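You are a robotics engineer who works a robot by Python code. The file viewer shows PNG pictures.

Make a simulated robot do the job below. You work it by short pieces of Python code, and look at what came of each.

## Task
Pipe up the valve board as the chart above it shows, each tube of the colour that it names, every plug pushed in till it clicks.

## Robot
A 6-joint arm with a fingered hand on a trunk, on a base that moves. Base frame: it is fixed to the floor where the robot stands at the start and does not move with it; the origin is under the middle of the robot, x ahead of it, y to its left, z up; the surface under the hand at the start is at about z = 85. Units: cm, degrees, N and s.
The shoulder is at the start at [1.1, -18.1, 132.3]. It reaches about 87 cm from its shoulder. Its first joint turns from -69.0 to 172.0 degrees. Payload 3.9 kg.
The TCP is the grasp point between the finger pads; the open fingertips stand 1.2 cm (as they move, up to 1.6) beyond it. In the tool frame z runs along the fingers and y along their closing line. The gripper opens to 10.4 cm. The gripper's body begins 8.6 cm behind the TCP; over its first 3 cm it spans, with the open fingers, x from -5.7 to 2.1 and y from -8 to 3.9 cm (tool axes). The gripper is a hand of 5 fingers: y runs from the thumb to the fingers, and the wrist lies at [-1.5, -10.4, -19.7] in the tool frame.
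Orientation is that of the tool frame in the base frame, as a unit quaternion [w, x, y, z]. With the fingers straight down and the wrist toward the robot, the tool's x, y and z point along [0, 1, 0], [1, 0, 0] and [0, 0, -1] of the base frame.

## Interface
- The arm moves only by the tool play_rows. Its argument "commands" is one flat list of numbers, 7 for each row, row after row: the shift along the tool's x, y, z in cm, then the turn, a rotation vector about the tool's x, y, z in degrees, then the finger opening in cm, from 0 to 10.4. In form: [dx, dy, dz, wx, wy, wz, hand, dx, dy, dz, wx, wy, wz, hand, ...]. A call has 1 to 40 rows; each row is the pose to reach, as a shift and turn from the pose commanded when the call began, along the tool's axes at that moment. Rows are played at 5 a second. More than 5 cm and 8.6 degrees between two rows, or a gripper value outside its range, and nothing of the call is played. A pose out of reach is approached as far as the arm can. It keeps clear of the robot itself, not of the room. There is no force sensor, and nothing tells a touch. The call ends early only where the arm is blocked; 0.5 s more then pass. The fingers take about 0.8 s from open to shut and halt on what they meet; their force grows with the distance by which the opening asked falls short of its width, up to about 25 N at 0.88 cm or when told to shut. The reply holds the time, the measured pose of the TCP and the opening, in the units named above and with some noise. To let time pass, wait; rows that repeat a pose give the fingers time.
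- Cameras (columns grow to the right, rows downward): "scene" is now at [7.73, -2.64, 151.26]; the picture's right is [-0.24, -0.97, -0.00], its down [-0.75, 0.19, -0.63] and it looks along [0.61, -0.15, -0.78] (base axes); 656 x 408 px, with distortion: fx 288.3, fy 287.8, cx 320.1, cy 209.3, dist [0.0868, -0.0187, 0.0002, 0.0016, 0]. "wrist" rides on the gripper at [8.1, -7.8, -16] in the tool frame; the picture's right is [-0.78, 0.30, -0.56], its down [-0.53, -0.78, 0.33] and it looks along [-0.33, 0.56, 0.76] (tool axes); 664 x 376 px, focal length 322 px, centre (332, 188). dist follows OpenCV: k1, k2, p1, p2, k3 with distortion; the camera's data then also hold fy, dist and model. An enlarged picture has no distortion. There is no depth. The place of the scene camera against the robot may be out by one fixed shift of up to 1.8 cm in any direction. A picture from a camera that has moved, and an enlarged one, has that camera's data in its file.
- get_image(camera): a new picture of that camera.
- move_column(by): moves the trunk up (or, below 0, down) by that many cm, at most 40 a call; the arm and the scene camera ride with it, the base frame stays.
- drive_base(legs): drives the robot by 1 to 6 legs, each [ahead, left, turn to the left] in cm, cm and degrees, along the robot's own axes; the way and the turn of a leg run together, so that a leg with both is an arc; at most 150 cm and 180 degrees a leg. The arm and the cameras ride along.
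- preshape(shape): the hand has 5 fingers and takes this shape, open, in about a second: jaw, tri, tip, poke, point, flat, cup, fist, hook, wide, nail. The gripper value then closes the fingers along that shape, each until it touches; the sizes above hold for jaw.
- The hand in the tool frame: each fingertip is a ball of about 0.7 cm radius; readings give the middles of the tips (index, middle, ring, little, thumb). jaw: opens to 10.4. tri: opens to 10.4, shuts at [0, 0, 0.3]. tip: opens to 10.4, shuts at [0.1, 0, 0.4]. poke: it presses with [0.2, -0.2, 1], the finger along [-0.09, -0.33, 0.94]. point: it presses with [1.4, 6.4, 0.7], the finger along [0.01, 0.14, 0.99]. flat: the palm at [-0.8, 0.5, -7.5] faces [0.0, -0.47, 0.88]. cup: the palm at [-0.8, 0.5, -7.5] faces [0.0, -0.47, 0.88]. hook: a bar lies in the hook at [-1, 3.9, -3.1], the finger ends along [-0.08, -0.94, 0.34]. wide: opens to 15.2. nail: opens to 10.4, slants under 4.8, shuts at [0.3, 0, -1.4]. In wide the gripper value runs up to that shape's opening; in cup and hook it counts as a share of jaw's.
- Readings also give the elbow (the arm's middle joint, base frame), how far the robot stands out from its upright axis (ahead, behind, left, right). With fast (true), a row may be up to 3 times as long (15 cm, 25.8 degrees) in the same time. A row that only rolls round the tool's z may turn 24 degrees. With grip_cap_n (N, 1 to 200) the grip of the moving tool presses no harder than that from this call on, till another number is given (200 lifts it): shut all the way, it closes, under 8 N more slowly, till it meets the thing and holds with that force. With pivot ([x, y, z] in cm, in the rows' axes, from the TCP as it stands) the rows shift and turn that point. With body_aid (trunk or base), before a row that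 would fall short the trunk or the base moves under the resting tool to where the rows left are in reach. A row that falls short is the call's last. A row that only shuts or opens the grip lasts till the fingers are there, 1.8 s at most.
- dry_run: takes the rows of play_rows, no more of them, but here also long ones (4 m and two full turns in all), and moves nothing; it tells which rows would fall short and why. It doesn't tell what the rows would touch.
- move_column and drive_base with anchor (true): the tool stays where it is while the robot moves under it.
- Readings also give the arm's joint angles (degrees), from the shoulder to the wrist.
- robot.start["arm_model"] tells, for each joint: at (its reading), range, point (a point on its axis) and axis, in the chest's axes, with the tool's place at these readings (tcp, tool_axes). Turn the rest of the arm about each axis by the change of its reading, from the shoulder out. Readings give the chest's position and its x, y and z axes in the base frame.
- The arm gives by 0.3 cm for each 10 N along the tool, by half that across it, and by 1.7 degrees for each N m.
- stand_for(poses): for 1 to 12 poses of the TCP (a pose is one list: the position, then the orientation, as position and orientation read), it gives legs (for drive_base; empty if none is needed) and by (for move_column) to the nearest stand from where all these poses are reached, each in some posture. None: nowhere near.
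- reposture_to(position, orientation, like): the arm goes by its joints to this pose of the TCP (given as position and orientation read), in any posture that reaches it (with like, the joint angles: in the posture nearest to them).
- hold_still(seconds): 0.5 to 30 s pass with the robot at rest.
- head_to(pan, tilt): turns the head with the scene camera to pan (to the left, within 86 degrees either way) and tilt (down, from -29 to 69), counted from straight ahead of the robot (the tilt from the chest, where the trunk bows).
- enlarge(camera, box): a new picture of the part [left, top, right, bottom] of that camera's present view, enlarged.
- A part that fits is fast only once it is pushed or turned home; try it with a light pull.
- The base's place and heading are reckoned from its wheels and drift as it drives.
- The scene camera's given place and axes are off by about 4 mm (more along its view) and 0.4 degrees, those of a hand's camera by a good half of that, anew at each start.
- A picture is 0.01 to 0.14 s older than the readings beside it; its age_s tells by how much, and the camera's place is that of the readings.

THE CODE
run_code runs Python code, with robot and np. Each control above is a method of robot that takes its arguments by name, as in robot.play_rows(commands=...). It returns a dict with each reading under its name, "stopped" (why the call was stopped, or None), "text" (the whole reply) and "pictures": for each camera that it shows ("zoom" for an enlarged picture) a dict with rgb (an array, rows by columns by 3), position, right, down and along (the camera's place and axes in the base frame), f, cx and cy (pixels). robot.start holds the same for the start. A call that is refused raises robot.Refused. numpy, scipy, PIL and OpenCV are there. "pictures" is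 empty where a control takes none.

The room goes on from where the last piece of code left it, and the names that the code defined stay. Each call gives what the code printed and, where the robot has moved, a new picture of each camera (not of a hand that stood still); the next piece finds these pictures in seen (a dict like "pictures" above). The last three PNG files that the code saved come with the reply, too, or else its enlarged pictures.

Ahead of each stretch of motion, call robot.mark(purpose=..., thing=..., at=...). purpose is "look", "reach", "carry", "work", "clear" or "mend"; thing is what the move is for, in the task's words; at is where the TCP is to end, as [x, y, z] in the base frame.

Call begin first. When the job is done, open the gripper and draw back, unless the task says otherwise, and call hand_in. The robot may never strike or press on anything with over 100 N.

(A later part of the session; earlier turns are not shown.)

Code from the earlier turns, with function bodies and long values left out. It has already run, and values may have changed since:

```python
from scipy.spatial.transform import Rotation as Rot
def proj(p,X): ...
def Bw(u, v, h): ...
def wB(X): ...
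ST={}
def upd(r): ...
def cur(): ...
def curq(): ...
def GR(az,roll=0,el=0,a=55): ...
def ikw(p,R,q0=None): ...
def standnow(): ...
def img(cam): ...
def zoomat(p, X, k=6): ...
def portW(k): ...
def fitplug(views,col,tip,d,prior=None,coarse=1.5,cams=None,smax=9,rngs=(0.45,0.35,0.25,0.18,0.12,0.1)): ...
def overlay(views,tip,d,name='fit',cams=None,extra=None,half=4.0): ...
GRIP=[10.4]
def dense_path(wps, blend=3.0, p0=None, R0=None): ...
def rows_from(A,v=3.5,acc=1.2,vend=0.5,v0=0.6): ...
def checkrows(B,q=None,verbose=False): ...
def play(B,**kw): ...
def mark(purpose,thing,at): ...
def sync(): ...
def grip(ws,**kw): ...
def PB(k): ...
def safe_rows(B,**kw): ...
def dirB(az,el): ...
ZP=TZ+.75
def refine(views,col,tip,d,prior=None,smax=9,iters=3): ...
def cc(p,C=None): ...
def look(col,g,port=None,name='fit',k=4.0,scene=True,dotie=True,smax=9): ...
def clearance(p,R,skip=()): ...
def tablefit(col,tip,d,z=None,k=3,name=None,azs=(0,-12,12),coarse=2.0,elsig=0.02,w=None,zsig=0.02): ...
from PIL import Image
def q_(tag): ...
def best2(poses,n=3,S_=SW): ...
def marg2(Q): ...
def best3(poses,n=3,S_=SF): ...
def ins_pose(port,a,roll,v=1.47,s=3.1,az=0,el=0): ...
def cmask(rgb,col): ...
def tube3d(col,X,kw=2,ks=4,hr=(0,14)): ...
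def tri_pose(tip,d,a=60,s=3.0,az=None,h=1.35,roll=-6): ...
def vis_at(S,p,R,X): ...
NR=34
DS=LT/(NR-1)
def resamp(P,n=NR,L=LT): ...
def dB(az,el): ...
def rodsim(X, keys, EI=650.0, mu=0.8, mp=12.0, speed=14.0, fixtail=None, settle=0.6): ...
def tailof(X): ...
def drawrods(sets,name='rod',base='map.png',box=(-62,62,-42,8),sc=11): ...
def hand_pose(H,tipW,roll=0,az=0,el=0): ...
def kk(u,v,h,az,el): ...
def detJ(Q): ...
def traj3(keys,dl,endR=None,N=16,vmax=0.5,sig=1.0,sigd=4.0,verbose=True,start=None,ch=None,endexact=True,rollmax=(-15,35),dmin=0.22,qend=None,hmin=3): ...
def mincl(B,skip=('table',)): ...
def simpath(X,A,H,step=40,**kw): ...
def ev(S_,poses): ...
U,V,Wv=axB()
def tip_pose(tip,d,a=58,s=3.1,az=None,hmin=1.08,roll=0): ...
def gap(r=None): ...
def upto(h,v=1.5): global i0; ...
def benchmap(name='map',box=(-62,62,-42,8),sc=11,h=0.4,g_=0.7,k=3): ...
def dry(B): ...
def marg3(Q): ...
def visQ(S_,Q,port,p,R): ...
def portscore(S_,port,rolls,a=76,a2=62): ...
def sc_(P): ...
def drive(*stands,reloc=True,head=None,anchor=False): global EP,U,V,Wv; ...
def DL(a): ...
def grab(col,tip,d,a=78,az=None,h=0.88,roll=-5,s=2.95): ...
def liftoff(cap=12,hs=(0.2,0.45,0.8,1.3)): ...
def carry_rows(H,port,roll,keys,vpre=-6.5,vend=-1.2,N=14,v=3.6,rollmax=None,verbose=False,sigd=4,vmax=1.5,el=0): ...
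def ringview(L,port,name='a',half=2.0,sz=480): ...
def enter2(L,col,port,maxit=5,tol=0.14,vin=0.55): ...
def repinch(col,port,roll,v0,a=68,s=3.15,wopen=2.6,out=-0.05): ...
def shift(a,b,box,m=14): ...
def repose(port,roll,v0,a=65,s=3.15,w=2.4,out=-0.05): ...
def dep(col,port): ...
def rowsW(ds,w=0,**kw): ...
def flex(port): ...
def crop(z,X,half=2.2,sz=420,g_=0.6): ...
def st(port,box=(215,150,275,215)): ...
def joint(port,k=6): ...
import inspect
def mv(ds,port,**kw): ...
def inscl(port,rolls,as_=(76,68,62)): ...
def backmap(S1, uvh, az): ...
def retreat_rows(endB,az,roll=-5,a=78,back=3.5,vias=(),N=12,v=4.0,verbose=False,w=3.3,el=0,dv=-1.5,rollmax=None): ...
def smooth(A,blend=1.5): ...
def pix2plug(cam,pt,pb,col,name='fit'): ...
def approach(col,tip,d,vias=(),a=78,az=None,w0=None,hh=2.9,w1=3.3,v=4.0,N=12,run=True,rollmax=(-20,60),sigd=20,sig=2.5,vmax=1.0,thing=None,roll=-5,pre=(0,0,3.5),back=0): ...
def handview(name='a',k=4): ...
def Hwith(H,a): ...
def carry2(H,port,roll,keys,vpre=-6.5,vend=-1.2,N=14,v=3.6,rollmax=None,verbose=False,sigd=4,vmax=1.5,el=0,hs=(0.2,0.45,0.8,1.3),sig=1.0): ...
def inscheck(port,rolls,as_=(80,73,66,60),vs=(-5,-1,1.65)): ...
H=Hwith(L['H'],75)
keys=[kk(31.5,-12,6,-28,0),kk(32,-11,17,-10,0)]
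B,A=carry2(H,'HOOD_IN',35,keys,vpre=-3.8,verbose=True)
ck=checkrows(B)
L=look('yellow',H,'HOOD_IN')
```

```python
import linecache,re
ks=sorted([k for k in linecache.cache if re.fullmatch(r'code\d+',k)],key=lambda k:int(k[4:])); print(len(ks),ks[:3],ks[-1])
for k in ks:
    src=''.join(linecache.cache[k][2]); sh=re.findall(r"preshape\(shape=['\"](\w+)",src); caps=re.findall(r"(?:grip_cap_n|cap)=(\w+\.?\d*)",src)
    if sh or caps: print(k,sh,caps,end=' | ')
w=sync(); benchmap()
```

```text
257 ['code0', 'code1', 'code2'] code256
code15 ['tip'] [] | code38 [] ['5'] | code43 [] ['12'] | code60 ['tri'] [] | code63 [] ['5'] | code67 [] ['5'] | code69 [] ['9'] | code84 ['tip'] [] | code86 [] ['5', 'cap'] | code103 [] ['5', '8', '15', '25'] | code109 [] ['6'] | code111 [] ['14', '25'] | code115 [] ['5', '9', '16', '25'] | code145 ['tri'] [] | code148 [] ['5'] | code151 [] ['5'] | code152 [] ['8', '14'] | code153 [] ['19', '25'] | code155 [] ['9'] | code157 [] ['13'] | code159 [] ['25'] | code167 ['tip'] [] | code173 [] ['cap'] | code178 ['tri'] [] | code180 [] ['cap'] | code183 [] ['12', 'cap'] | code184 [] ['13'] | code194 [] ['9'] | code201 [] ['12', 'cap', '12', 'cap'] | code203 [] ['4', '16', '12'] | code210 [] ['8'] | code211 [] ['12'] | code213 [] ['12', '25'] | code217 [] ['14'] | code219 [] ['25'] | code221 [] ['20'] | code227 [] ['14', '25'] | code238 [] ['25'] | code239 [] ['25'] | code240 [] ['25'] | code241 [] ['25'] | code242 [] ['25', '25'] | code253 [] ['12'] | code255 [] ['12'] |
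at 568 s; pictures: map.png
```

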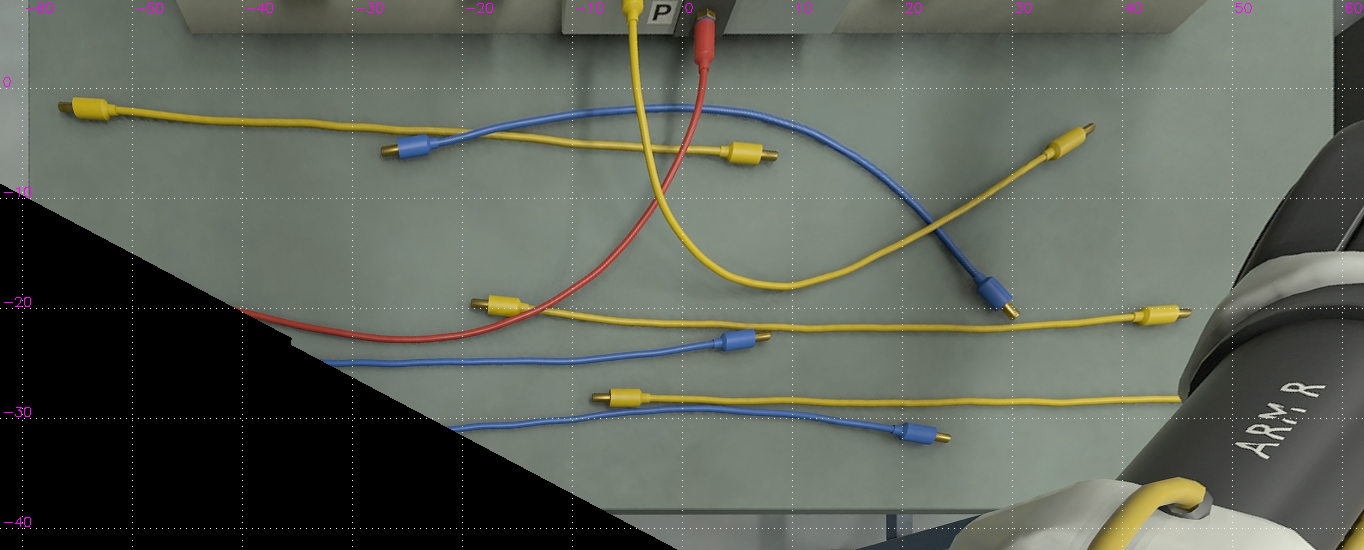

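```python
r=robot.dry_run(commands=[0,0,0,0,0,0,0]); f=np.array(r['fingertips at the last pose, as now bent (base frame)']); w=sync(); p,R=cur(); print((f-p)@R); print(ST['fingertips'])
r=robot.get_image(camera='wrist'); print(r['text'][:900])
s=img('scene'); zs=zoomat(s,p-1.5*R[:,2],6); zw=zoomat(w,p-1.0*R[:,2],3.5)
Image.fromarray(np.hstack([crop(zs,p-1.5*R[:,2],half=4.5,sz=560),crop(zw,p-1.0*R[:,2],half=4,sz=560)])).save('a.png')
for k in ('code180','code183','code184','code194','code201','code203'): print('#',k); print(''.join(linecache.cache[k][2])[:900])
```

```text
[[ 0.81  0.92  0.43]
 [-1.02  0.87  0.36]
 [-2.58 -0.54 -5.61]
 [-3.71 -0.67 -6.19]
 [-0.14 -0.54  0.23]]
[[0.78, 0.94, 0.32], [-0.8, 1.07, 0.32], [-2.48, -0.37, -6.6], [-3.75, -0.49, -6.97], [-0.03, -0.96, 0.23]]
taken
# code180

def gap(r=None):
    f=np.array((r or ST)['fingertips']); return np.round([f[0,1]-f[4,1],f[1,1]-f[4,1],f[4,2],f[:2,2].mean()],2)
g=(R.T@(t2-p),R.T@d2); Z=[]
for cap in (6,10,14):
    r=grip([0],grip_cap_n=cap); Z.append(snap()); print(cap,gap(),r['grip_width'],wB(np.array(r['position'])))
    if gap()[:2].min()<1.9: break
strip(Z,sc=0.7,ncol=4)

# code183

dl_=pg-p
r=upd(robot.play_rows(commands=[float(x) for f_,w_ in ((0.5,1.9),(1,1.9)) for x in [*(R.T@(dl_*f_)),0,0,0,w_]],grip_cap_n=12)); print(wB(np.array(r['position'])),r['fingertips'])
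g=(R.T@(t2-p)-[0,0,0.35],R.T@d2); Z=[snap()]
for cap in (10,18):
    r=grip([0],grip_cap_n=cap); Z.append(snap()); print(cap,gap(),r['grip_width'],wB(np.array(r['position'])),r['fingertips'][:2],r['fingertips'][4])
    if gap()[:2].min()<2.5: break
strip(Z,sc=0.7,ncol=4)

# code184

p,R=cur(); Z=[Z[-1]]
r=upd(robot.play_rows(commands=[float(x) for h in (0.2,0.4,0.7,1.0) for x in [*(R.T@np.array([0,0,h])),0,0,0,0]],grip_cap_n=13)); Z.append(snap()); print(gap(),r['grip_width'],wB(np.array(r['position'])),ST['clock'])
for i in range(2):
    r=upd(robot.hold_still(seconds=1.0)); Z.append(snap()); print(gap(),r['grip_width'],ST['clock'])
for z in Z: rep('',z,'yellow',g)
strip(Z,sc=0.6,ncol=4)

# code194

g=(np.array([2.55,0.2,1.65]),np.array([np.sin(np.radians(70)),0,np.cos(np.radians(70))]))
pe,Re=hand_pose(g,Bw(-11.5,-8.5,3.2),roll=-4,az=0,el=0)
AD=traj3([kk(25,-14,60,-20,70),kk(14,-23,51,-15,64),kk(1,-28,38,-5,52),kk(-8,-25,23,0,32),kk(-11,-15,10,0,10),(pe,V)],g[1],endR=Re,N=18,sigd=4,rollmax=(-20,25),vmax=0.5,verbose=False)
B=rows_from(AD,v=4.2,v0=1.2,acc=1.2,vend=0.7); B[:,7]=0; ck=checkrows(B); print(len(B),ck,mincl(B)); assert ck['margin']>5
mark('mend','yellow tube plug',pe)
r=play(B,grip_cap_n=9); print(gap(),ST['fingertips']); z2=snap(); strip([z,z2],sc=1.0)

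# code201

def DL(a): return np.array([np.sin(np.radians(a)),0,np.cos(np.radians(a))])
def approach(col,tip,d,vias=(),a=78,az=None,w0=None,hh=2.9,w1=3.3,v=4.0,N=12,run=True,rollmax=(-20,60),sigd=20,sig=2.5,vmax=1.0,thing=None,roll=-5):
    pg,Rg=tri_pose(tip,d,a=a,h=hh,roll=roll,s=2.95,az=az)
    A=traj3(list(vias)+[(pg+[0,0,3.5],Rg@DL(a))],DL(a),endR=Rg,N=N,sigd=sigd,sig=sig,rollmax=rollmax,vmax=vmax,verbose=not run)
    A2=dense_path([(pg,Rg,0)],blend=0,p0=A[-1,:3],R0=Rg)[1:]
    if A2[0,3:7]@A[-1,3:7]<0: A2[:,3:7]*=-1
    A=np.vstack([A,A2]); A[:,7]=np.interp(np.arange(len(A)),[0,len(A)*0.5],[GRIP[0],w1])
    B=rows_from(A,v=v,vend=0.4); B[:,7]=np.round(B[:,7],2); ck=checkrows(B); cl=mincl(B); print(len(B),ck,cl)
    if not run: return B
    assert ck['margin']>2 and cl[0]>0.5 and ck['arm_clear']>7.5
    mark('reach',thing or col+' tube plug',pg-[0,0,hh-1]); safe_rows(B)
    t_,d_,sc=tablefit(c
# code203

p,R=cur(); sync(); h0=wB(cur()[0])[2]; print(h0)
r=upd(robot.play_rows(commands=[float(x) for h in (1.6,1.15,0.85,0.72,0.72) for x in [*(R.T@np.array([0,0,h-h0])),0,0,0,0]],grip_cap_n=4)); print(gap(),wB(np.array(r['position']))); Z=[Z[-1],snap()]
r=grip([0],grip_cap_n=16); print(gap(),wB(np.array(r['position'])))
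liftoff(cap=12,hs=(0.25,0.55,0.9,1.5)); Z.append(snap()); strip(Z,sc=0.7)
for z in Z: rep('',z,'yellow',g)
at 568 s; pictures: scene, wrist, a.png
```

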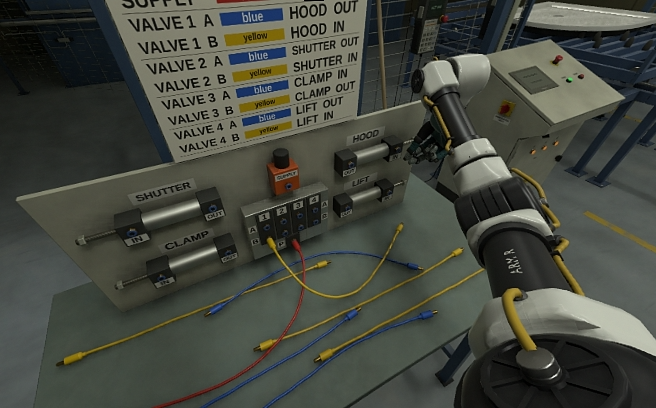

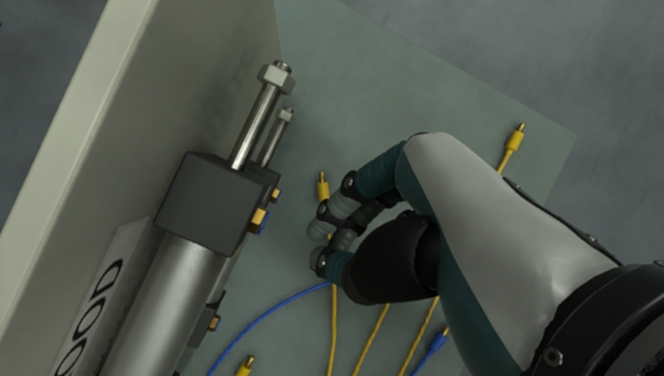

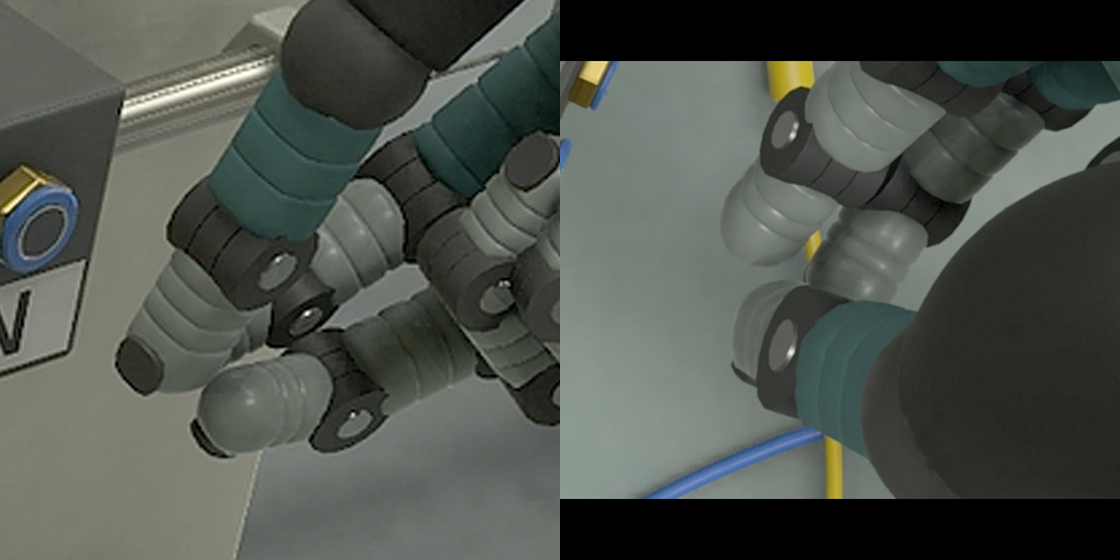

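```python
def uncrop(z,X,half,sz,px):
    c=cc(z); p0=proj(c,X); f=c['f']/((X-c['position'])@c['along']); k=sz/(2*half*f); return (np.array(px,float)-sz/2)/k+p0
def ray(z,px):
    c=cc(z); d=c['along']+(px[0]-c['cx'])/c['f']*c['right']+(px[1]-c['cy'])/c['f']*c['down']; return c['position'],d/np.linalg.norm(d)
def ontoolx(z,px,x):
    o,d=ray(z,px); o=R.T@(o-p); d=R.T@d; return o+d*(x-o[0])/d[0]
for nm,px,x in (('thumb IP',(785-560,345),0.95),('index DIP',(788-560,130),1.55),('index tip',(765-560,225),0.8),('thumb tip',(775-560,325),0)):
    print(nm,ontoolx(zw,uncrop(zw,p-1.0*R[:,2],4,560,px),x).round(2))
for nm,px,x in (('thumb IP',(277,268),-0.95),('mid DIP',(352,422),-1.6),('mid PIP',(497,297),-1.7),('index DIP',(308,318),0.1),('mid tip',(243,408),-0.85),('thumb tip',(162,350),0)):
    print(nm,ontoolx(zs,uncrop(zs,p-1.5*R[:,2],4.5,560,px),x).round(2))
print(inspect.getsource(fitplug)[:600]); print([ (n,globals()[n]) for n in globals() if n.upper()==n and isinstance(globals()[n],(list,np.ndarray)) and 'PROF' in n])
```

```text
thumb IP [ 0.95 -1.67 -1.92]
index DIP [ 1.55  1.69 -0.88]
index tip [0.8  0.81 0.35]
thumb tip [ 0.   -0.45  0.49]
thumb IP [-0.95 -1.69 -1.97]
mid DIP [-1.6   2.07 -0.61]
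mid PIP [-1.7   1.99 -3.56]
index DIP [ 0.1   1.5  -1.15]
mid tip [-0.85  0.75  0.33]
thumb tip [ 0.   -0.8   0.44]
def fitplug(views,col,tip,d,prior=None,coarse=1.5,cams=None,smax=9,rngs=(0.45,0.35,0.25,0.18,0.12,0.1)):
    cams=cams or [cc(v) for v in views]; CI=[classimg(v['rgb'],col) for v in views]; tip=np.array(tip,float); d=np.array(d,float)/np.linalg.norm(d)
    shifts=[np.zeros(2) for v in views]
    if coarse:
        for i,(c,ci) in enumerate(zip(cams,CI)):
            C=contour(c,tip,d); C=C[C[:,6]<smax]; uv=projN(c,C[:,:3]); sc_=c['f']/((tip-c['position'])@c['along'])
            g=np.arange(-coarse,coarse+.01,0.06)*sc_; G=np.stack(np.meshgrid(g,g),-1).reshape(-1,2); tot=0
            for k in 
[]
at 568 s; pictures: none, as the robot has not moved
```

```python
s=img('scene'); tip,d,sc=tablefit('yellow',Bw(37.5,-3.3,0.75),dirB(-55,0),k=6,name='fit',w=s,coarse=1.0)
for az in (-55,-45,-35,-25):
    print(az,[(a,min(clearance(*tri_pose(tip,d,a=a,h=h,roll=-5,s=2.95,az=az),skip=('table',))[0] for h in (0.8,2.9))) for a in (78,70,62,55,48)])
```

```text
plug [36.99 -3.77  0.75] az -58.1 el -0.1 score 0.96
-55 [(78, (-3.8, 'HOOD', 11)), (70, (-4.2, 'LIFT', 11)), (62, (-4.0, 'LIFT', 11)), (55, (-3.6, 'portLIFT_OUT', 11)), (48, (-2.9, 'portLIFT_OUT', 11))]
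-45 [(78, (-3.3, 'HOOD', 11)), (70, (-2.5, 'LIFT', 11)), (62, (-1.5, 'portLIFT_OUT', 11)), (55, (-0.8, 'portLIFT_OUT', 11)), (48, (0.3, 'portLIFT_OUT', 11))]
-35 [(78, (-1.9, 'HOOD', 11)), (70, (-0.3, 'LIFT', 11)), (62, (0.9, 'portLIFT_OUT', 11)), (55, (1.6, 'HOOD', 'cam')), (48, (3.0, 'LIFT', 'cam'))]
-25 [(78, (0.0, 'board', 'cam')), (70, (0.9, 'LIFT', 'cam')), (62, (1.3, 'HOOD', 'cam')), (55, (3.0, 'HOOD', 'cam')), (48, (4.9, 'LIFT', 'cam'))]
at 568 s; pictures: fit.png
```

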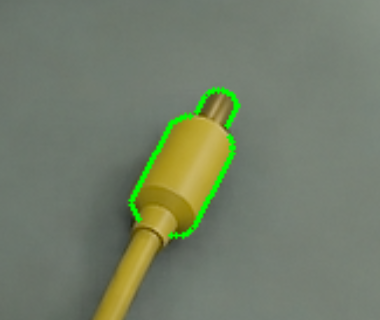

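```python
B=approach('yellow',tip,d,vias=[kk(33,-6,24,-3,12),kk(34,-7,13,-18,4)],a=55,az=-33,roll=-10,w1=3.8,pre=(-0.5,-2,3),run=False,sigd=10,sig=1.5,N=14)
print([clearance(b[:3],Rot.from_quat(b[3:7]).as_matrix(),skip=('table',))[0] for b in B[::2]])
S=np.array([standnow()])
for u,v,az in ((32,-12.5,-35),(34,-13,-35),(34,-13,-45),(36,-13.5,-45)):
    M,QQ=ev(S,[((u,v,0.8),az,-5,0,82)]); print(u,v,az,M.round(0),QQ.round(0),clearance(Bw(u,v,0.8),GR(az,-5,0,82),skip=('table',))[0])
```

```text
[33. -4. 27.] az 11 el -16 roll 35 [  44.   58.   58.   42. -100.   82.] det -0.52
[34. -5. 26.] az -1 el -17 roll 13 [ 23.  61.  80.  32. -96. 100.] det -0.48
[33. -7. 24.] az -8 el -11 roll -2 [  7.  61.  93.  17. -92. 115.] det -0.41
[33. -8. 22.] az -11 el -3 roll -11 [ -2.  58.  96.   1. -89. 126.] det -0.44
[33. -9. 18.] az -15 el 2 roll -13 [ -5.  50.  93. -11. -85. 133.] det -0.63
[ 33. -10.  14.] az -20 el 4 roll -13 [ -1.  42.  84. -19. -82. 136.] det -0.88
[34. -9. 10.] az -26 el 3 roll -11 [  8.  36.  70. -25. -79. 138.] det -1.11
[34. -7.  6.] az -33 el 0 roll -10 [ 19.  31.  52. -30. -77. 141.] det -1.13
15 {'margin': 15.0, 'maxstep': 13.8, 'arm_clear': 16.2, 'q': array([ 29.,  28.,  31., -37., -66., 146.])} (1.7, 'HOOD', 'cam')
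[(2.8, 'portHOOD_IN', 4), (4.1, 'portHOOD_IN', 0), (4.6, 'portHOOD_IN', 4), (6.2, 'portHOOD_IN', 4), (8.4, 'portHOOD_OUT', 'cam'), (4.8, 'portHOOD_OUT', 'cam'), (1.9, 'HOOD', 'cam'), (2.2, 'HOOD', 'cam')]
32 -12.5 -35 [[25.]] [[[ 29.  31.  37. -13. -85. 122.]]] (1.6, 'LIFT', 'cam')
34 -13 -35 [[21.]] [[[ 30.  33.  33. -13. -82. 121.]]] (2.0, 'LIFT', 'cam')
34 -13 -45 [[-50.]] [[[ 46.  32.   7. -19. -75. 129.]]] (1.4, 'LIFT', 'cam')
36 -13.5 -45 [[-51.]] [[[ 51.  33.   2. -21. -68. 129.]]] (1.7, 'LIFT', 'cam')
at 568 s; pictures: none, as the robot has not moved
```

```python
pg,Rg=tri_pose(tip,d,a=55,h=2.9,roll=-10,s=2.95,az=-33)
mark('mend','fallen plug of the yellow tube',pg-[0,0,1.6]); safe_rows(B)
tip,d,sc=tablefit('yellow',tip,d,name='fit',k=3.5,elsig=0.05,zsig=0.03)
```

```text
15 rows; err uvh [ 0.1   0.07 -0.08] ang 0.37 w 3.81 tcp [34.44 -5.4   2.82]
plug [36.81 -3.75  0.73] az -58.3 el -1.2 score 0.95
at 572 s; pictures: scene, wrist, fit.png
```

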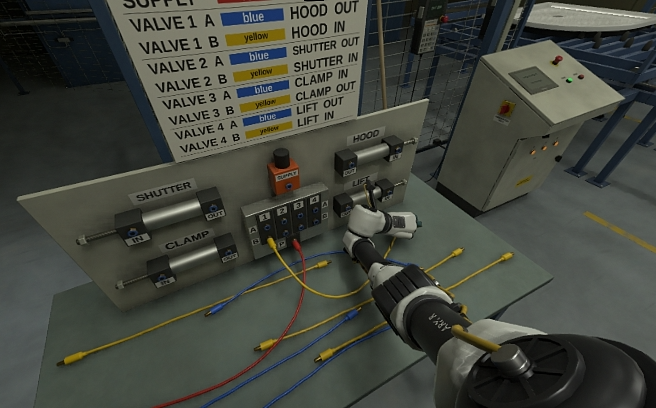

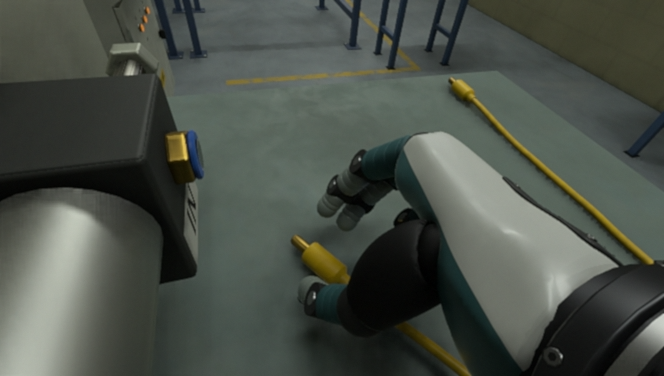

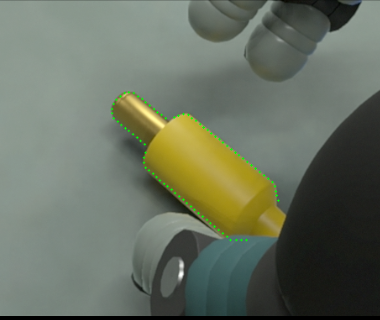

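```python
p,R=cur(); pg,Rg=tri_pose(tip,d,a=55,h=1.3,roll=-10,s=2.9,az=-33); dl_=R.T@(pg-p); rv=np.degrees(Rot.from_matrix(R.T@Rg).as_rotvec())
rows=[[*(dl_*f_),*(rv*f_),w_] for f_,w_ in ((0.5,3.3),(0.85,2.8),(1,2.3),(1,0))]
r=upd(robot.play_rows(commands=[float(x) for row in rows for x in row],grip_cap_n=7)); GRIP[0]=0; print(gap(),wB(cur()[0])); im1=handview(None)
assert gap()[:2].max()>2.2
p,R=cur(); pe=Bw(32.6,-13,1.4); Re=GR(-37,-10,0,55)
B=rows_from(dense_path([(pe,Re,0)],blend=0),v=2.0,vend=0.5); print(checkrows(B),mincl(B))
mark('mend','fallen plug of the yellow tube',pe); safe_rows(B); print(gap()); im2=handview(None); Image.fromarray(np.hstack([im1,im2])).save('a.png')
```

```text
[2.89 3.45 0.24 0.44] [34.45 -5.6   1.51]
{'margin': 24.1, 'maxstep': 9.1, 'arm_clear': 14.7, 'q': array([ 10.,  29.,  57., -28., -80., 148.])} (2.1, 'LIFT', 'cam')
5 rows; err uvh [-0.05  0.03  0.05] ang 0.48 w 1.16 tcp [ 32.55 -12.97   1.45]
[1.9  2.32 0.26 0.28]
at 575 s; pictures: scene, wrist, a.png
```

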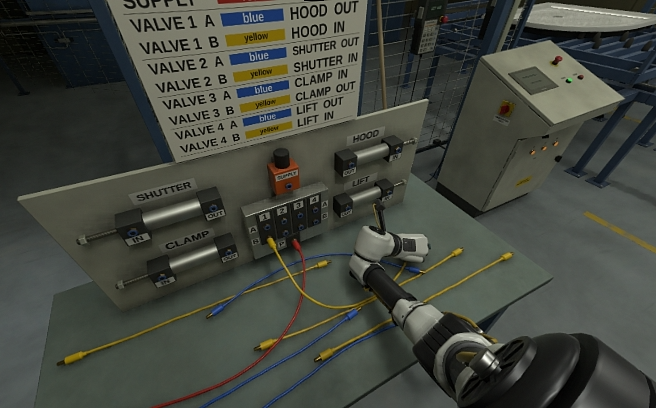

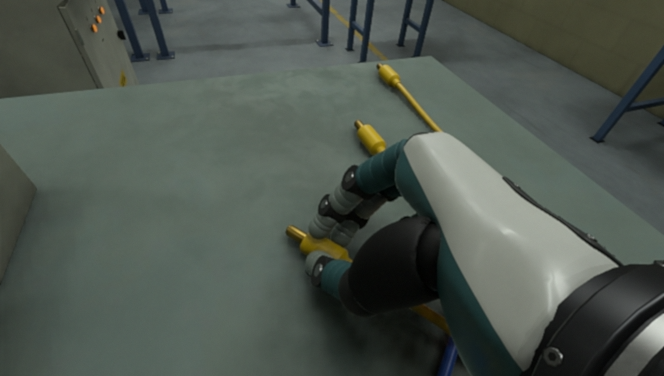

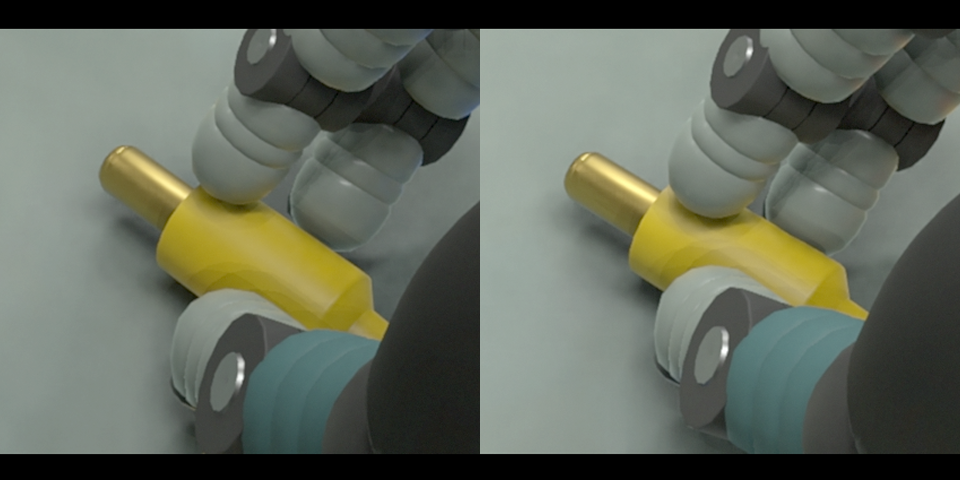

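```python
p,R=cur(); tipg=p+R@(np.array([0,0,0.6])+2.95*DL(55)); tipg[2]=ZP; dg=dirB(-39,0)
pg,Rg=tri_pose(tipg,dg,a=72,h=2.0,roll=-8,s=2.95,az=-39)
B=rows_from(dense_path([(pg,Rg,2.9)],blend=0),v=3.0,v0=1.0,vend=0.5); B[:,7]=2.9; B=np.vstack([np.r_[p,B[0,3:7]*0+Rot.from_matrix(R).as_quat(),2.6],B]); print(checkrows(B),mincl(B))
mark('mend','fallen plug of the yellow tube',pg); safe_rows(B)
tip,d,sc=tablefit('yellow',tipg,dg,name='fit',k=3.5,elsig=0.05,zsig=0.03)
```

```text
{'margin': 23.7, 'maxstep': 4.7, 'arm_clear': 14.6, 'q': array([ 22.,  31.,  47., -18., -87., 132.])} (3.8, 'LIFT', 'cam')
6 rows; err uvh [-0.19 -0.11 -0.03] ang 0.56 w 2.82 tcp [ 32.6  -12.84   1.97]
plug [ 36.12 -11.8    0.72] az -60.8 el -1.4 score 0.82
at 578 s; pictures: scene, wrist, fit.png
```

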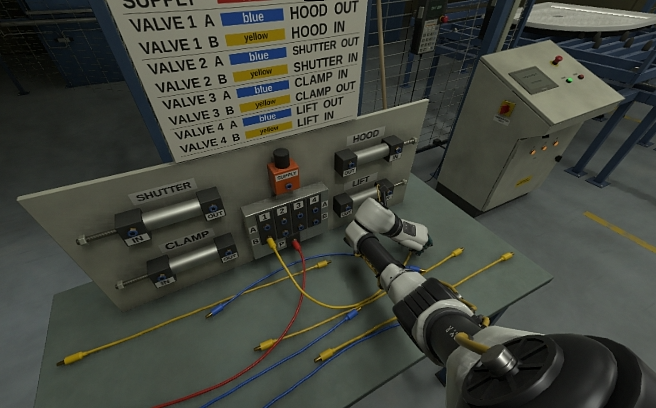

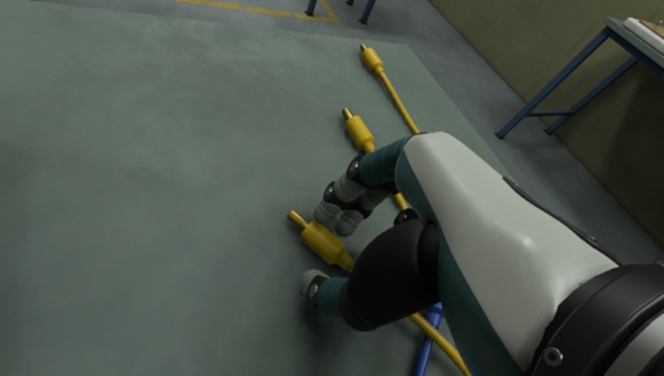

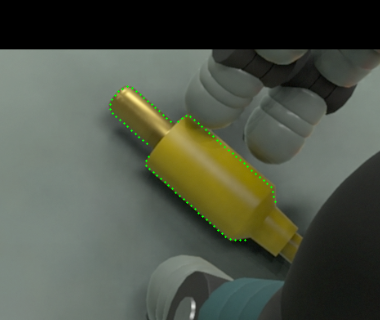

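```python
def grab2(col,tip,d,a=72,az=None,roll=-8,s=2.95,h1=1.2,h2=0.65,cap=16):
    p,R=cur(); pg,Rg=tri_pose(tip,d,a=a,h=h1,roll=roll,s=s,az=az); dl_=R.T@(pg-p); rv=np.degrees(Rot.from_matrix(R.T@Rg).as_rotvec()); lat=pg-p; lat[2]=0; lat=R.T@lat; n=max(1,int(np.ceil(np.linalg.norm(rv)/8)))
    rows=[[*(lat*i/n+0.3*(dl_-lat)*i/n),*(rv*i/n),2.9] for i in range(1,n+1)]+[[*(lat+f_*(dl_-lat)),*rv,w_] for f_,w_ in ((0.75,2.5),(1,2.0),(1,0))]
    r=upd(robot.play_rows(commands=[float(x) for row in rows for x in row],grip_cap_n=8)); GRIP[0]=0; print('pinch',wB(cur()[0])[2].round(2),gap(),r['grip_width']); ims=[handview(None)]
    r=rowsW([(0,0,(h2-h1)*f_) for f_ in (0.5,1,1)],grip_cap_n=5); print('press',wB(cur()[0])[2].round(2),gap(),r['grip_width']); ims.append(handview(None))
    r=grip([0],grip_cap_n=cap); print('squeeze',wB(cur()[0])[2].round(2),gap(),r['grip_width']); ims.append(handview(None))
    Image.fromarray(np.hstack(ims)).save('a.png'); return (np.array([0.08,-0.1,0.35])+2.85*DL(a),DL(a))
pg,Rg=tri_pose(tip,d,a=72,h=0.7,roll=-8,s=2.95,az=-48); print(ev(np.array([standnow()]),[(wB(pg),-48,-8,0,72)]),clearance(pg,Rg,skip=('table',)))
mark('reach','free plug of the yellow tube from valve 1 B',pg+[0,0,0.4])
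H=grab2('yellow',tip,d,az=-48)
```

```text
(array([[15.72]]), array([[[ 32.9 ,  29.94,  27.72, -19.91, -83.05, 139.05]]])) [(2.6, 'LIFT', 'cam'), (2.6, 'portLIFT_OUT', 11)]
pinch 1.28 [2.68 2.63 0.22 0.32] 1.83
press 1.17 [2.6  2.56 0.21 0.32] 1.72
squeeze 1.15 [2.34 2.36 0.25 0.31] 1.54
at 581 s; pictures: scene, wrist, a.png
```

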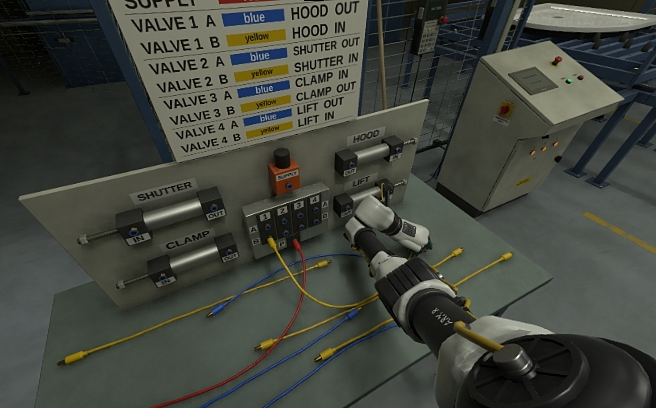

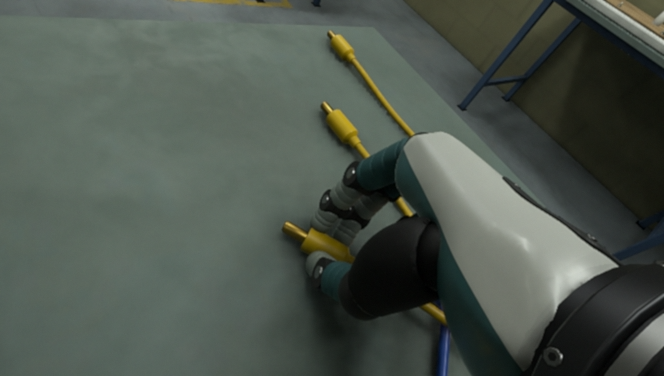

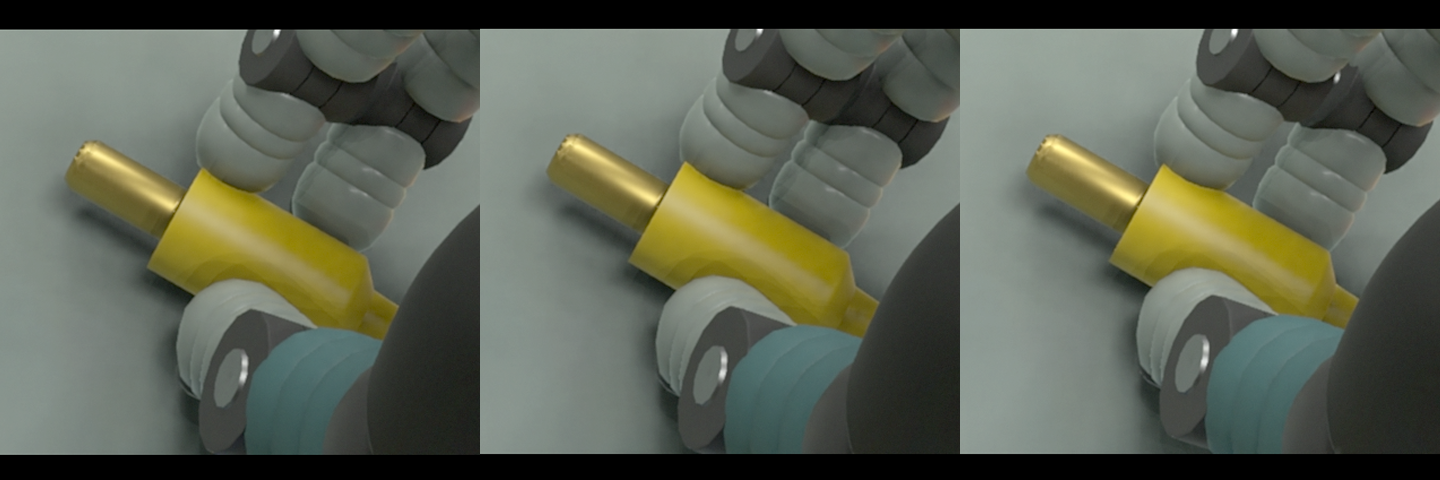

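```python
print(NR,DS)
def anchored(port): X=PB(port); return np.array([X+[0,1.65-2*DS,0],X+[0,1.65-DS,0],X+[0,1.65,0]])
pts=np.array([(36,-11.5,.75),(30,-15,.4),(20,-20,.4),(10,-22,.4),(0,-20,3),(-5.5,-12,9),(-6.9,-4,11.9),(-6.9,1.65,11.9)]); X0=resamp(pts)
out=rodsim(X0,[(35,-12,6,-35,0),(33,-11,17,-12,0),(32.4,-4,27.5,0,0),(32.4,-0.5,27.5,0,0)],fixtail=anchored('1B'))
for X in out:
    E=X[1:]-X[:-1]; c=(E[1:]-E[:-1])/DS**2; d0=-E[0]/np.linalg.norm(E[0]); left=np.cross([0,0,1],d0); m=c[1]*650*3
    print(X[0].round(1),'bend left',round(m@left),'down',round(-m[2]),'lowest',X[:,2].min().round(1),'vmin',X[:,1].min().round(1))
inscheck('HOOD_IN',(-15,0,15),as_=(74,68,62),vs=(-3.5,-1,1.65))
S=np.array([standnow()]); print(portscore(S,'HOOD_IN',(-15,0,10,15,20),a=70,a2=66)[:,:,0])
```

```text
34 2.0
[ 35. -12.   6.] bend left 81 down 96 lowest 0.3 vmin -22.5
[ 33. -11.  17.] bend left 98 down 184 lowest 0.3 vmin -20.1
[32.4 -4.  27.5] bend left 95 down 215 lowest 5.0 vmin -13.7
[32.4 -0.5 27.5] bend left 92 down 204 lowest 5.2 vmin -11.9
[32.4 -0.5 27.5] bend left 88 down 206 lowest 5.0 vmin -11.2
-15 74 [19. 21. 25.] [[14, 55, 91, 0, -96, 96], [23, 48, 83, -7, -94, 89], [31, 43, 74, -13, -90, 85]]
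-15 68 [20. 25. 28.] [[4, 62, 97, 7, -91, 108], [16, 53, 89, -2, -90, 98], [24, 46, 80, -9, -87, 92]]
-15 62 [-15.  30.  32.] [[-14, 78, 102, 17, -82, 131], [7, 58, 93, 2, -85, 109], [18, 50, 85, -5, -83, 100]]
0 74 [19. 19. 21.] [[14, 64, 90, 24, -96, 101], [26, 54, 82, 13, -96, 91], [35, 48, 72, 5, -94, 84]]
0 68 [-50.  24.  25.] [[-6, 81, 97, 38, -82, 121], [16, 61, 88, 20, -91, 102], [28, 52, 79, 10, -90, 93]]
0 62 [-54.   8.  30.] [[8, 63, 97, 24, -92, 112], [3, 70, 94, 27, -82, 116], [19, 57, 85, 15, -85, 103]]
15 74 [14. 18. 19.] [[15, 70, 85, 45, -92, 101], [30, 58, 75, 30, -97, 90], [42, 51, 64, 19, -96, 82]]
15 68 [-51.  23.  23.] [[3, 79, 90, 53, -81, 113], [18, 66, 83, 40, -89, 102], [32, 56, 73, 27, -92, 92]]
15 62 [-56. -15.  30.] [[13, 66, 94, 43, -91, 113], [-4, 84, 90, 54, -70, 121], [22, 62, 80, 34, -85, 103]]
[[24.41 -5.67]
 [22.1  -3.02]
 [22.05  3.18]
 [22.09  7.08]
 [21.95 10.56]]
at 581 s; pictures: none, as the robot has not moved
```

```python
H=(np.array([0.08,-0.1,0.35])+2.95*DL(70),DL(70))
keys=[kk(34.5,-12.5,6,-32,0),kk(33,-10,17,-12,0)]
B,A=carry2(H,'HOOD_IN',18,keys,vpre=-2.8,hs=(0.35,0.7,1.1,1.6),verbose=False); hs_=np.array([wB(b[:3])[2] for b in B]); print(hs_.round(1))
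assert checkrows(B)['margin']>5
i1=int(np.argmax(hs_>5)); i2=int(np.argmax(hs_>15))
def hv():
    w=sync(); p,R=cur(); z=zoomat(w,p+0.5*R[:,0],4); z['tool']=(p,R); z['gap']=gap(); z['t']=ST['clock']; z['w']=ST['grip_width']; return z
def hvshow(Z,name='a',sz=440): Image.fromarray(np.hstack([crop(z,z['tool'][0]+0.5*z['tool'][1][:,0],half=3.2,sz=sz) for z in Z])).save(name+'.png'); print([(z['t'],z['gap'].tolist(),z['w']) for z in Z])
mark('carry','yellow tube from valve 1 B to HOOD IN',B[-1,:3]); Z=[hv()]
play(B[:i1+1],grip_cap_n=14); Z.append(hv())
if gap()[:2].min()>2.05: play(B[i1+1:i2+1]); Z.append(hv())
hvshow(Z)
```

```text
17 {'margin': 19.1, 'maxstep': 13.0, 'arm_clear': 18.1, 'q': array([ 24.,  64.,  79.,  40., -92.,  97.])} (2.8, 'portLIFT_OUT', 11) every row is in reach

[ 1.4  1.8  2.2  2.7  3.1  4.1  5.8  8.9 12.4 15.9 19.  21.9 24.2 26.  27.2 27.7 27.7]
7 rows; err uvh [ 0.12 -0.11 -0.45] ang 0.53 w 1.43 tcp [ 33.16 -14.79   5.37]
3 rows; err uvh [ 0.05 -0.17  0.26] ang 0.26 w 1.24 tcp [ 32.51 -13.21  16.13]
[(581.5, [2.34, 2.36, 0.25, 0.31], 1.54), (583.5, [2.54, 2.56, 0.19, 0.31], 1.43), (584.6, [0.8, 0.67, -0.19, 0.1], 1.24)]
at 585 s; pictures: scene, wrist, a.png
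```

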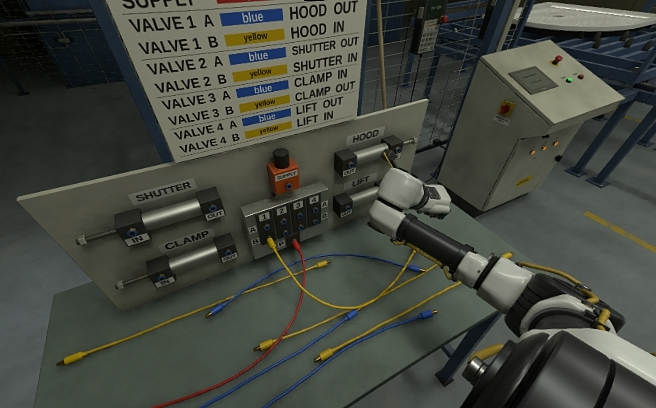

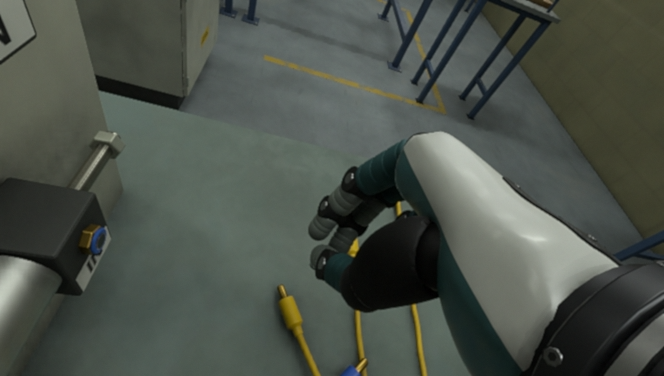

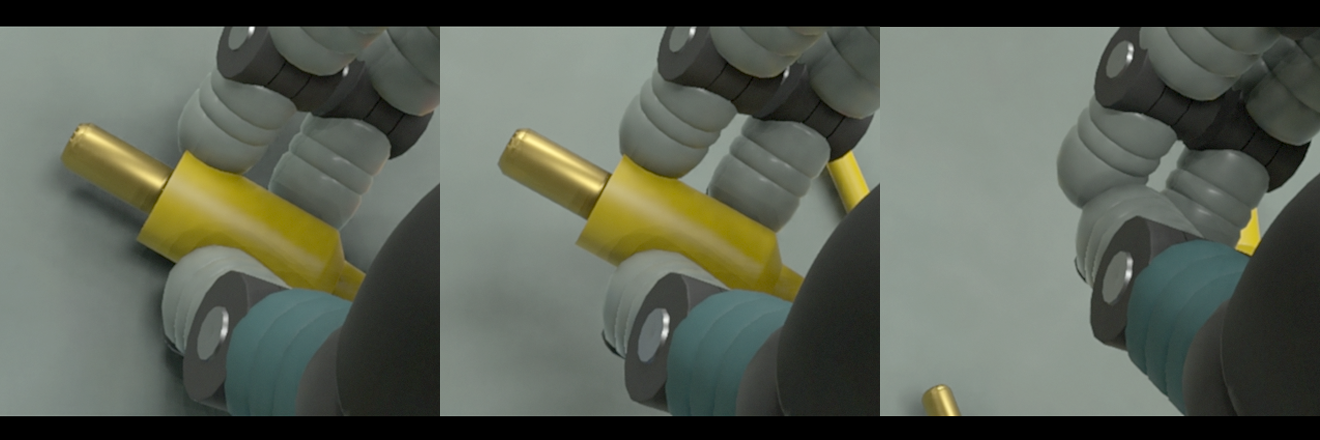

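```python
def inhand(z,col,H,y0=-0.1,name=None):
    p,R=z['tool']; pr=lambda t,dd:[((R.T@(t-2.9*dd-p))[1]-y0)/0.03,((R.T@dd)[1])/0.02]
    t_,d_,_=fitplug([z],col,p+R@H[0],R@H[1],prior=pr,coarse=0.6,smax=4.6); t_,d_,info=refine([z],col,t_,d_,pr,smax=4.6,iters=2)
    tl,dl=R.T@(t_-p),R.T@d_; zi=lambda x:tl[2]+(x-tl[0])*dl[2]/dl[0]
    if name: overlay([z],t_,d_,name,half=3.6)
    print('tip',tl.round(2),'a',round(np.degrees(np.arctan2(dl[0],dl[2])),1),'yaw',round(np.degrees(np.arcsin(dl[1])),1),'z at index/thumb/middle',np.round([zi(.85),zi(0),zi(-.85)],2),'pts',int((np.abs(info['rr'])<0.04).sum()))
    return tl,dl
for z,n in zip(Z[:2],'ab'): inhand(z,'yellow',H,name=n)
print(ST['fingertips'])
```

```text
tip [ 2.98 -0.05  0.24] a 82.7 yaw 1.0 z at index/thumb/middle [-0.04 -0.14 -0.25] pts 48
tip [ 2.93 -0.06  0.42] a 82.1 yaw 0.8 z at index/thumb/middle [ 0.13  0.01 -0.11] pts 43
[[0.81, 0.79, 0.24], [-1.05, 0.66, -0.05], [-2.44, -0.49, -6.44], [-3.69, -0.54, -6.94], [0.01, -0.01, -0.19]]
at 585 s; pictures: a.png, b.png
```

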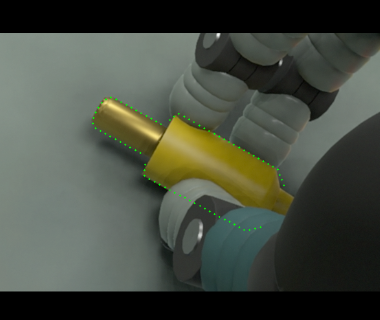

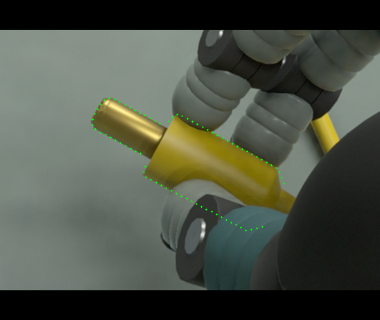

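```python
w=sync(); tip,d,sc=pix2plug('wrist',(280,286),(295,330),'yellow')
mark('mend','fallen plug of the yellow tube',tip-2.95*d)
r=upd(robot.preshape(shape='nail')); GRIP[0]=10.4; print(r['fingertips'])
r=grip([2.6]); print(r['fingertips'],r['grip_width'])
w=sync(); p,R=cur(); s=img('scene'); zs=zoomat(s,p-1.5*R[:,2],6); zw=zoomat(w,p-1.0*R[:,2],3.5)
Image.fromarray(np.hstack([crop(zs,p-1.5*R[:,2],half=4.5,sz=560),crop(zw,p-1.0*R[:,2],half=4,sz=560)])).save('a.png')
```

```text
Traceback (most recent call last):
  File "code268", line 1, in <module>
    w=sync(); tip,d,sc=pix2plug('wrist',(280,286),(295,330),'yellow')
                       ~~~~~~~~^^^^^^^^^^^^^^^^^^^^^^^^^^^^^^^^^^^^^^
  File "code248", line 2, in pix2plug
    w=sync() if cam=='wrist' else img('scene'); c=cc(w); a=onz(c,*pt,ZP); b=onz(c,*pb,ZP); d=(a-b)/np.linalg.norm(a-b)
                                                           ~~~^^^^^^^^^^
  File "code4", line 11, in onz
    o,d=ray(p,u,v); return o+d*(z-o[2])/d[2]
        ~~~^^^^^^^
TypeError: ray() takes 2 positional arguments but 3 were given
at 585 s; pictures: none, as the robot has not moved
```

```python
import ast
def restore(name,before=257):
    for k in sorted([k for k in linecache.cache if re.fullmatch(r'code\d+',k) and int(k[4:])<before],key=lambda k:-int(k[4:])):
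        src=''.join(linecache.cache[k][2])
        try: tr=ast.parse(src)
        except Exception: continue
        for n in tr.body:
            if isinstance(n,ast.FunctionDef) and n.name==name:
                exec(compile(ast.Module([n],[]),k,'exec'),globals()); print('restored',name,k); return
restore('ray')
# which earlier helper names have been clobbered by plain variables?
defs=set()
for k in linecache.cache:
    if re.fullmatch(r'code\d+',k):
        try: defs|={n.name for n in ast.parse(''.join(linecache.cache[k][2])).body if isinstance(n,ast.FunctionDef)}
        except Exception: pass
print([n for n in defs if not callable(globals().get(n))]); print(sorted(defs))
w=sync(); tip,d,sc=pix2plug('wrist',(280,286),(295,330),'yellow')
mark('mend','fallen plug of the yellow tube',tip-2.95*d)
r=upd(robot.preshape(shape='nail')); GRIP[0]=10.4; print(r['fingertips'])
r=grip([2.6]); print(r['fingertips'],r['grip_width'])
w=sync(); p,R=cur(); s=img('scene'); zs=zoomat(s,p-1.5*R[:,2],6); zw=zoomat(w,p-1.0*R[:,2],3.5)
Image.fromarray(np.hstack([crop(zs,p-1.5*R[:,2],half=4.5,sz=560),crop(zw,p-1.0*R[:,2],half=4,sz=560)])).save('a.png')
```

```text
restored ray code4
[]
['Bw', 'DL', 'GR', 'HD', 'Hm', 'Hwith', 'PB', 'align', 'allik', 'anchored', 'approach', 'axB', 'azof', 'b2w', 'backmap', 'benchmap', 'best', 'best2', 'best3', 'bfk', 'bik', 'blue_rings', 'board_pts', 'boxes', 'bright', 'bundle', 'bundle_test', 'camT', 'carry2', 'carry_rows', 'cc', 'checkrows', 'chest', 'chest_at', 'chest_for', 'classimg', 'clearance', 'cmask', 'contour', 'corr', 'crop', 'cs', 'cur', 'curq', 'cw', 'dB', 'dense_path', 'dep', 'depth', 'detJ', 'dirB', 'drawrods', 'drawtips', 'drive', 'dry', 'dry_ok', 'dry_path', 'dry_to', 'edge_res', 'enl', 'enter', 'enter2', 'ev', 'evalstands', 'find_ports', 'fitplug',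 'fk', 'fkw', 'flex', 'floorR', 'gR', 'gap', 'go', 'grab', 'grab2', 'grasp_pose', 'grip', 'grip_R', 'hand_pose', 'handview', 'hfit', 'hv', 'hvshow', 'ik', 'ikw', 'img', 'inhand', 'ins_pose', 'inscheck', 'inscl', 'inview', 'joint', 'kk', 'leg_to', 'legs_via', 'liftoff', 'look', 'marg2', 'marg3', 'margin', 'mark', 'mincl', 'mv', 'nudge', 'ok_floor', 'onplane', 'ontoolx', 'onz', 'orth', 'overlay', 'pathcheck', 'pinchoff', 'pix2plug', 'plan_apex', 'play', 'plug_pose', 'portW', 'portscore', 'proj', 'projN', 'pstep', 'q2R', 'q7', 'q_', 'quat', 'quick', 'ray', 'reachmap', 'refine', 'relocate', 'rep', 'repinch', 'repose', 'res', 'resamp', 'resid_report', 'resrep', 'restore', 'retreat_rows', 'ring_in', 'ringview', 'rod', 'rodsim', 'rot_to', 'rowsW', 'rows_from', 'safe_play', 'safe_rows', 'samp', 'sc_', 'scenefit', 'seedq', 'shift', 'show', 'simpath', 'single', 'slim', 'smooth', 'snap', 'sols', 'st', 'standnow', 'standok', 'status', 'step', 'strip', 'sync', 'tablefit', 'tag', 'tailof', 'tie', 'tile', 'tiny', 'tip_pose', 'tipsW', 'to_cmd', 'tochest', 'toolof', 'traj', 'traj2', 'traj3', 'tri', 'tri_pose', 'tube3d', 'uncrop', 'upd', 'upto', 'vis', 'visQ', 'vis_at', 'wB', 'wBn', 'zoom', 'zoomat']
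plug [ 36.32 -12.64   0.74] az -63.0 el -0.5 score 0.88
[[0.08, 5.45, 0.45], [-0.94, -0.48, -4.53], [-2.48, -0.8, -5.45], [-3.64, -0.76, -6.15], [-0.08, -5.78, 0.2]]
[[0.22, 1.99, -1.42], [-0.89, -0.41, -4.69], [-2.52, -0.66, -5.47], [-3.64, -0.76, -6.15], [0.25, -2.11, -1.46]] 2.71
at 588 s; pictures: scene, wrist, fit.png, a.png
```

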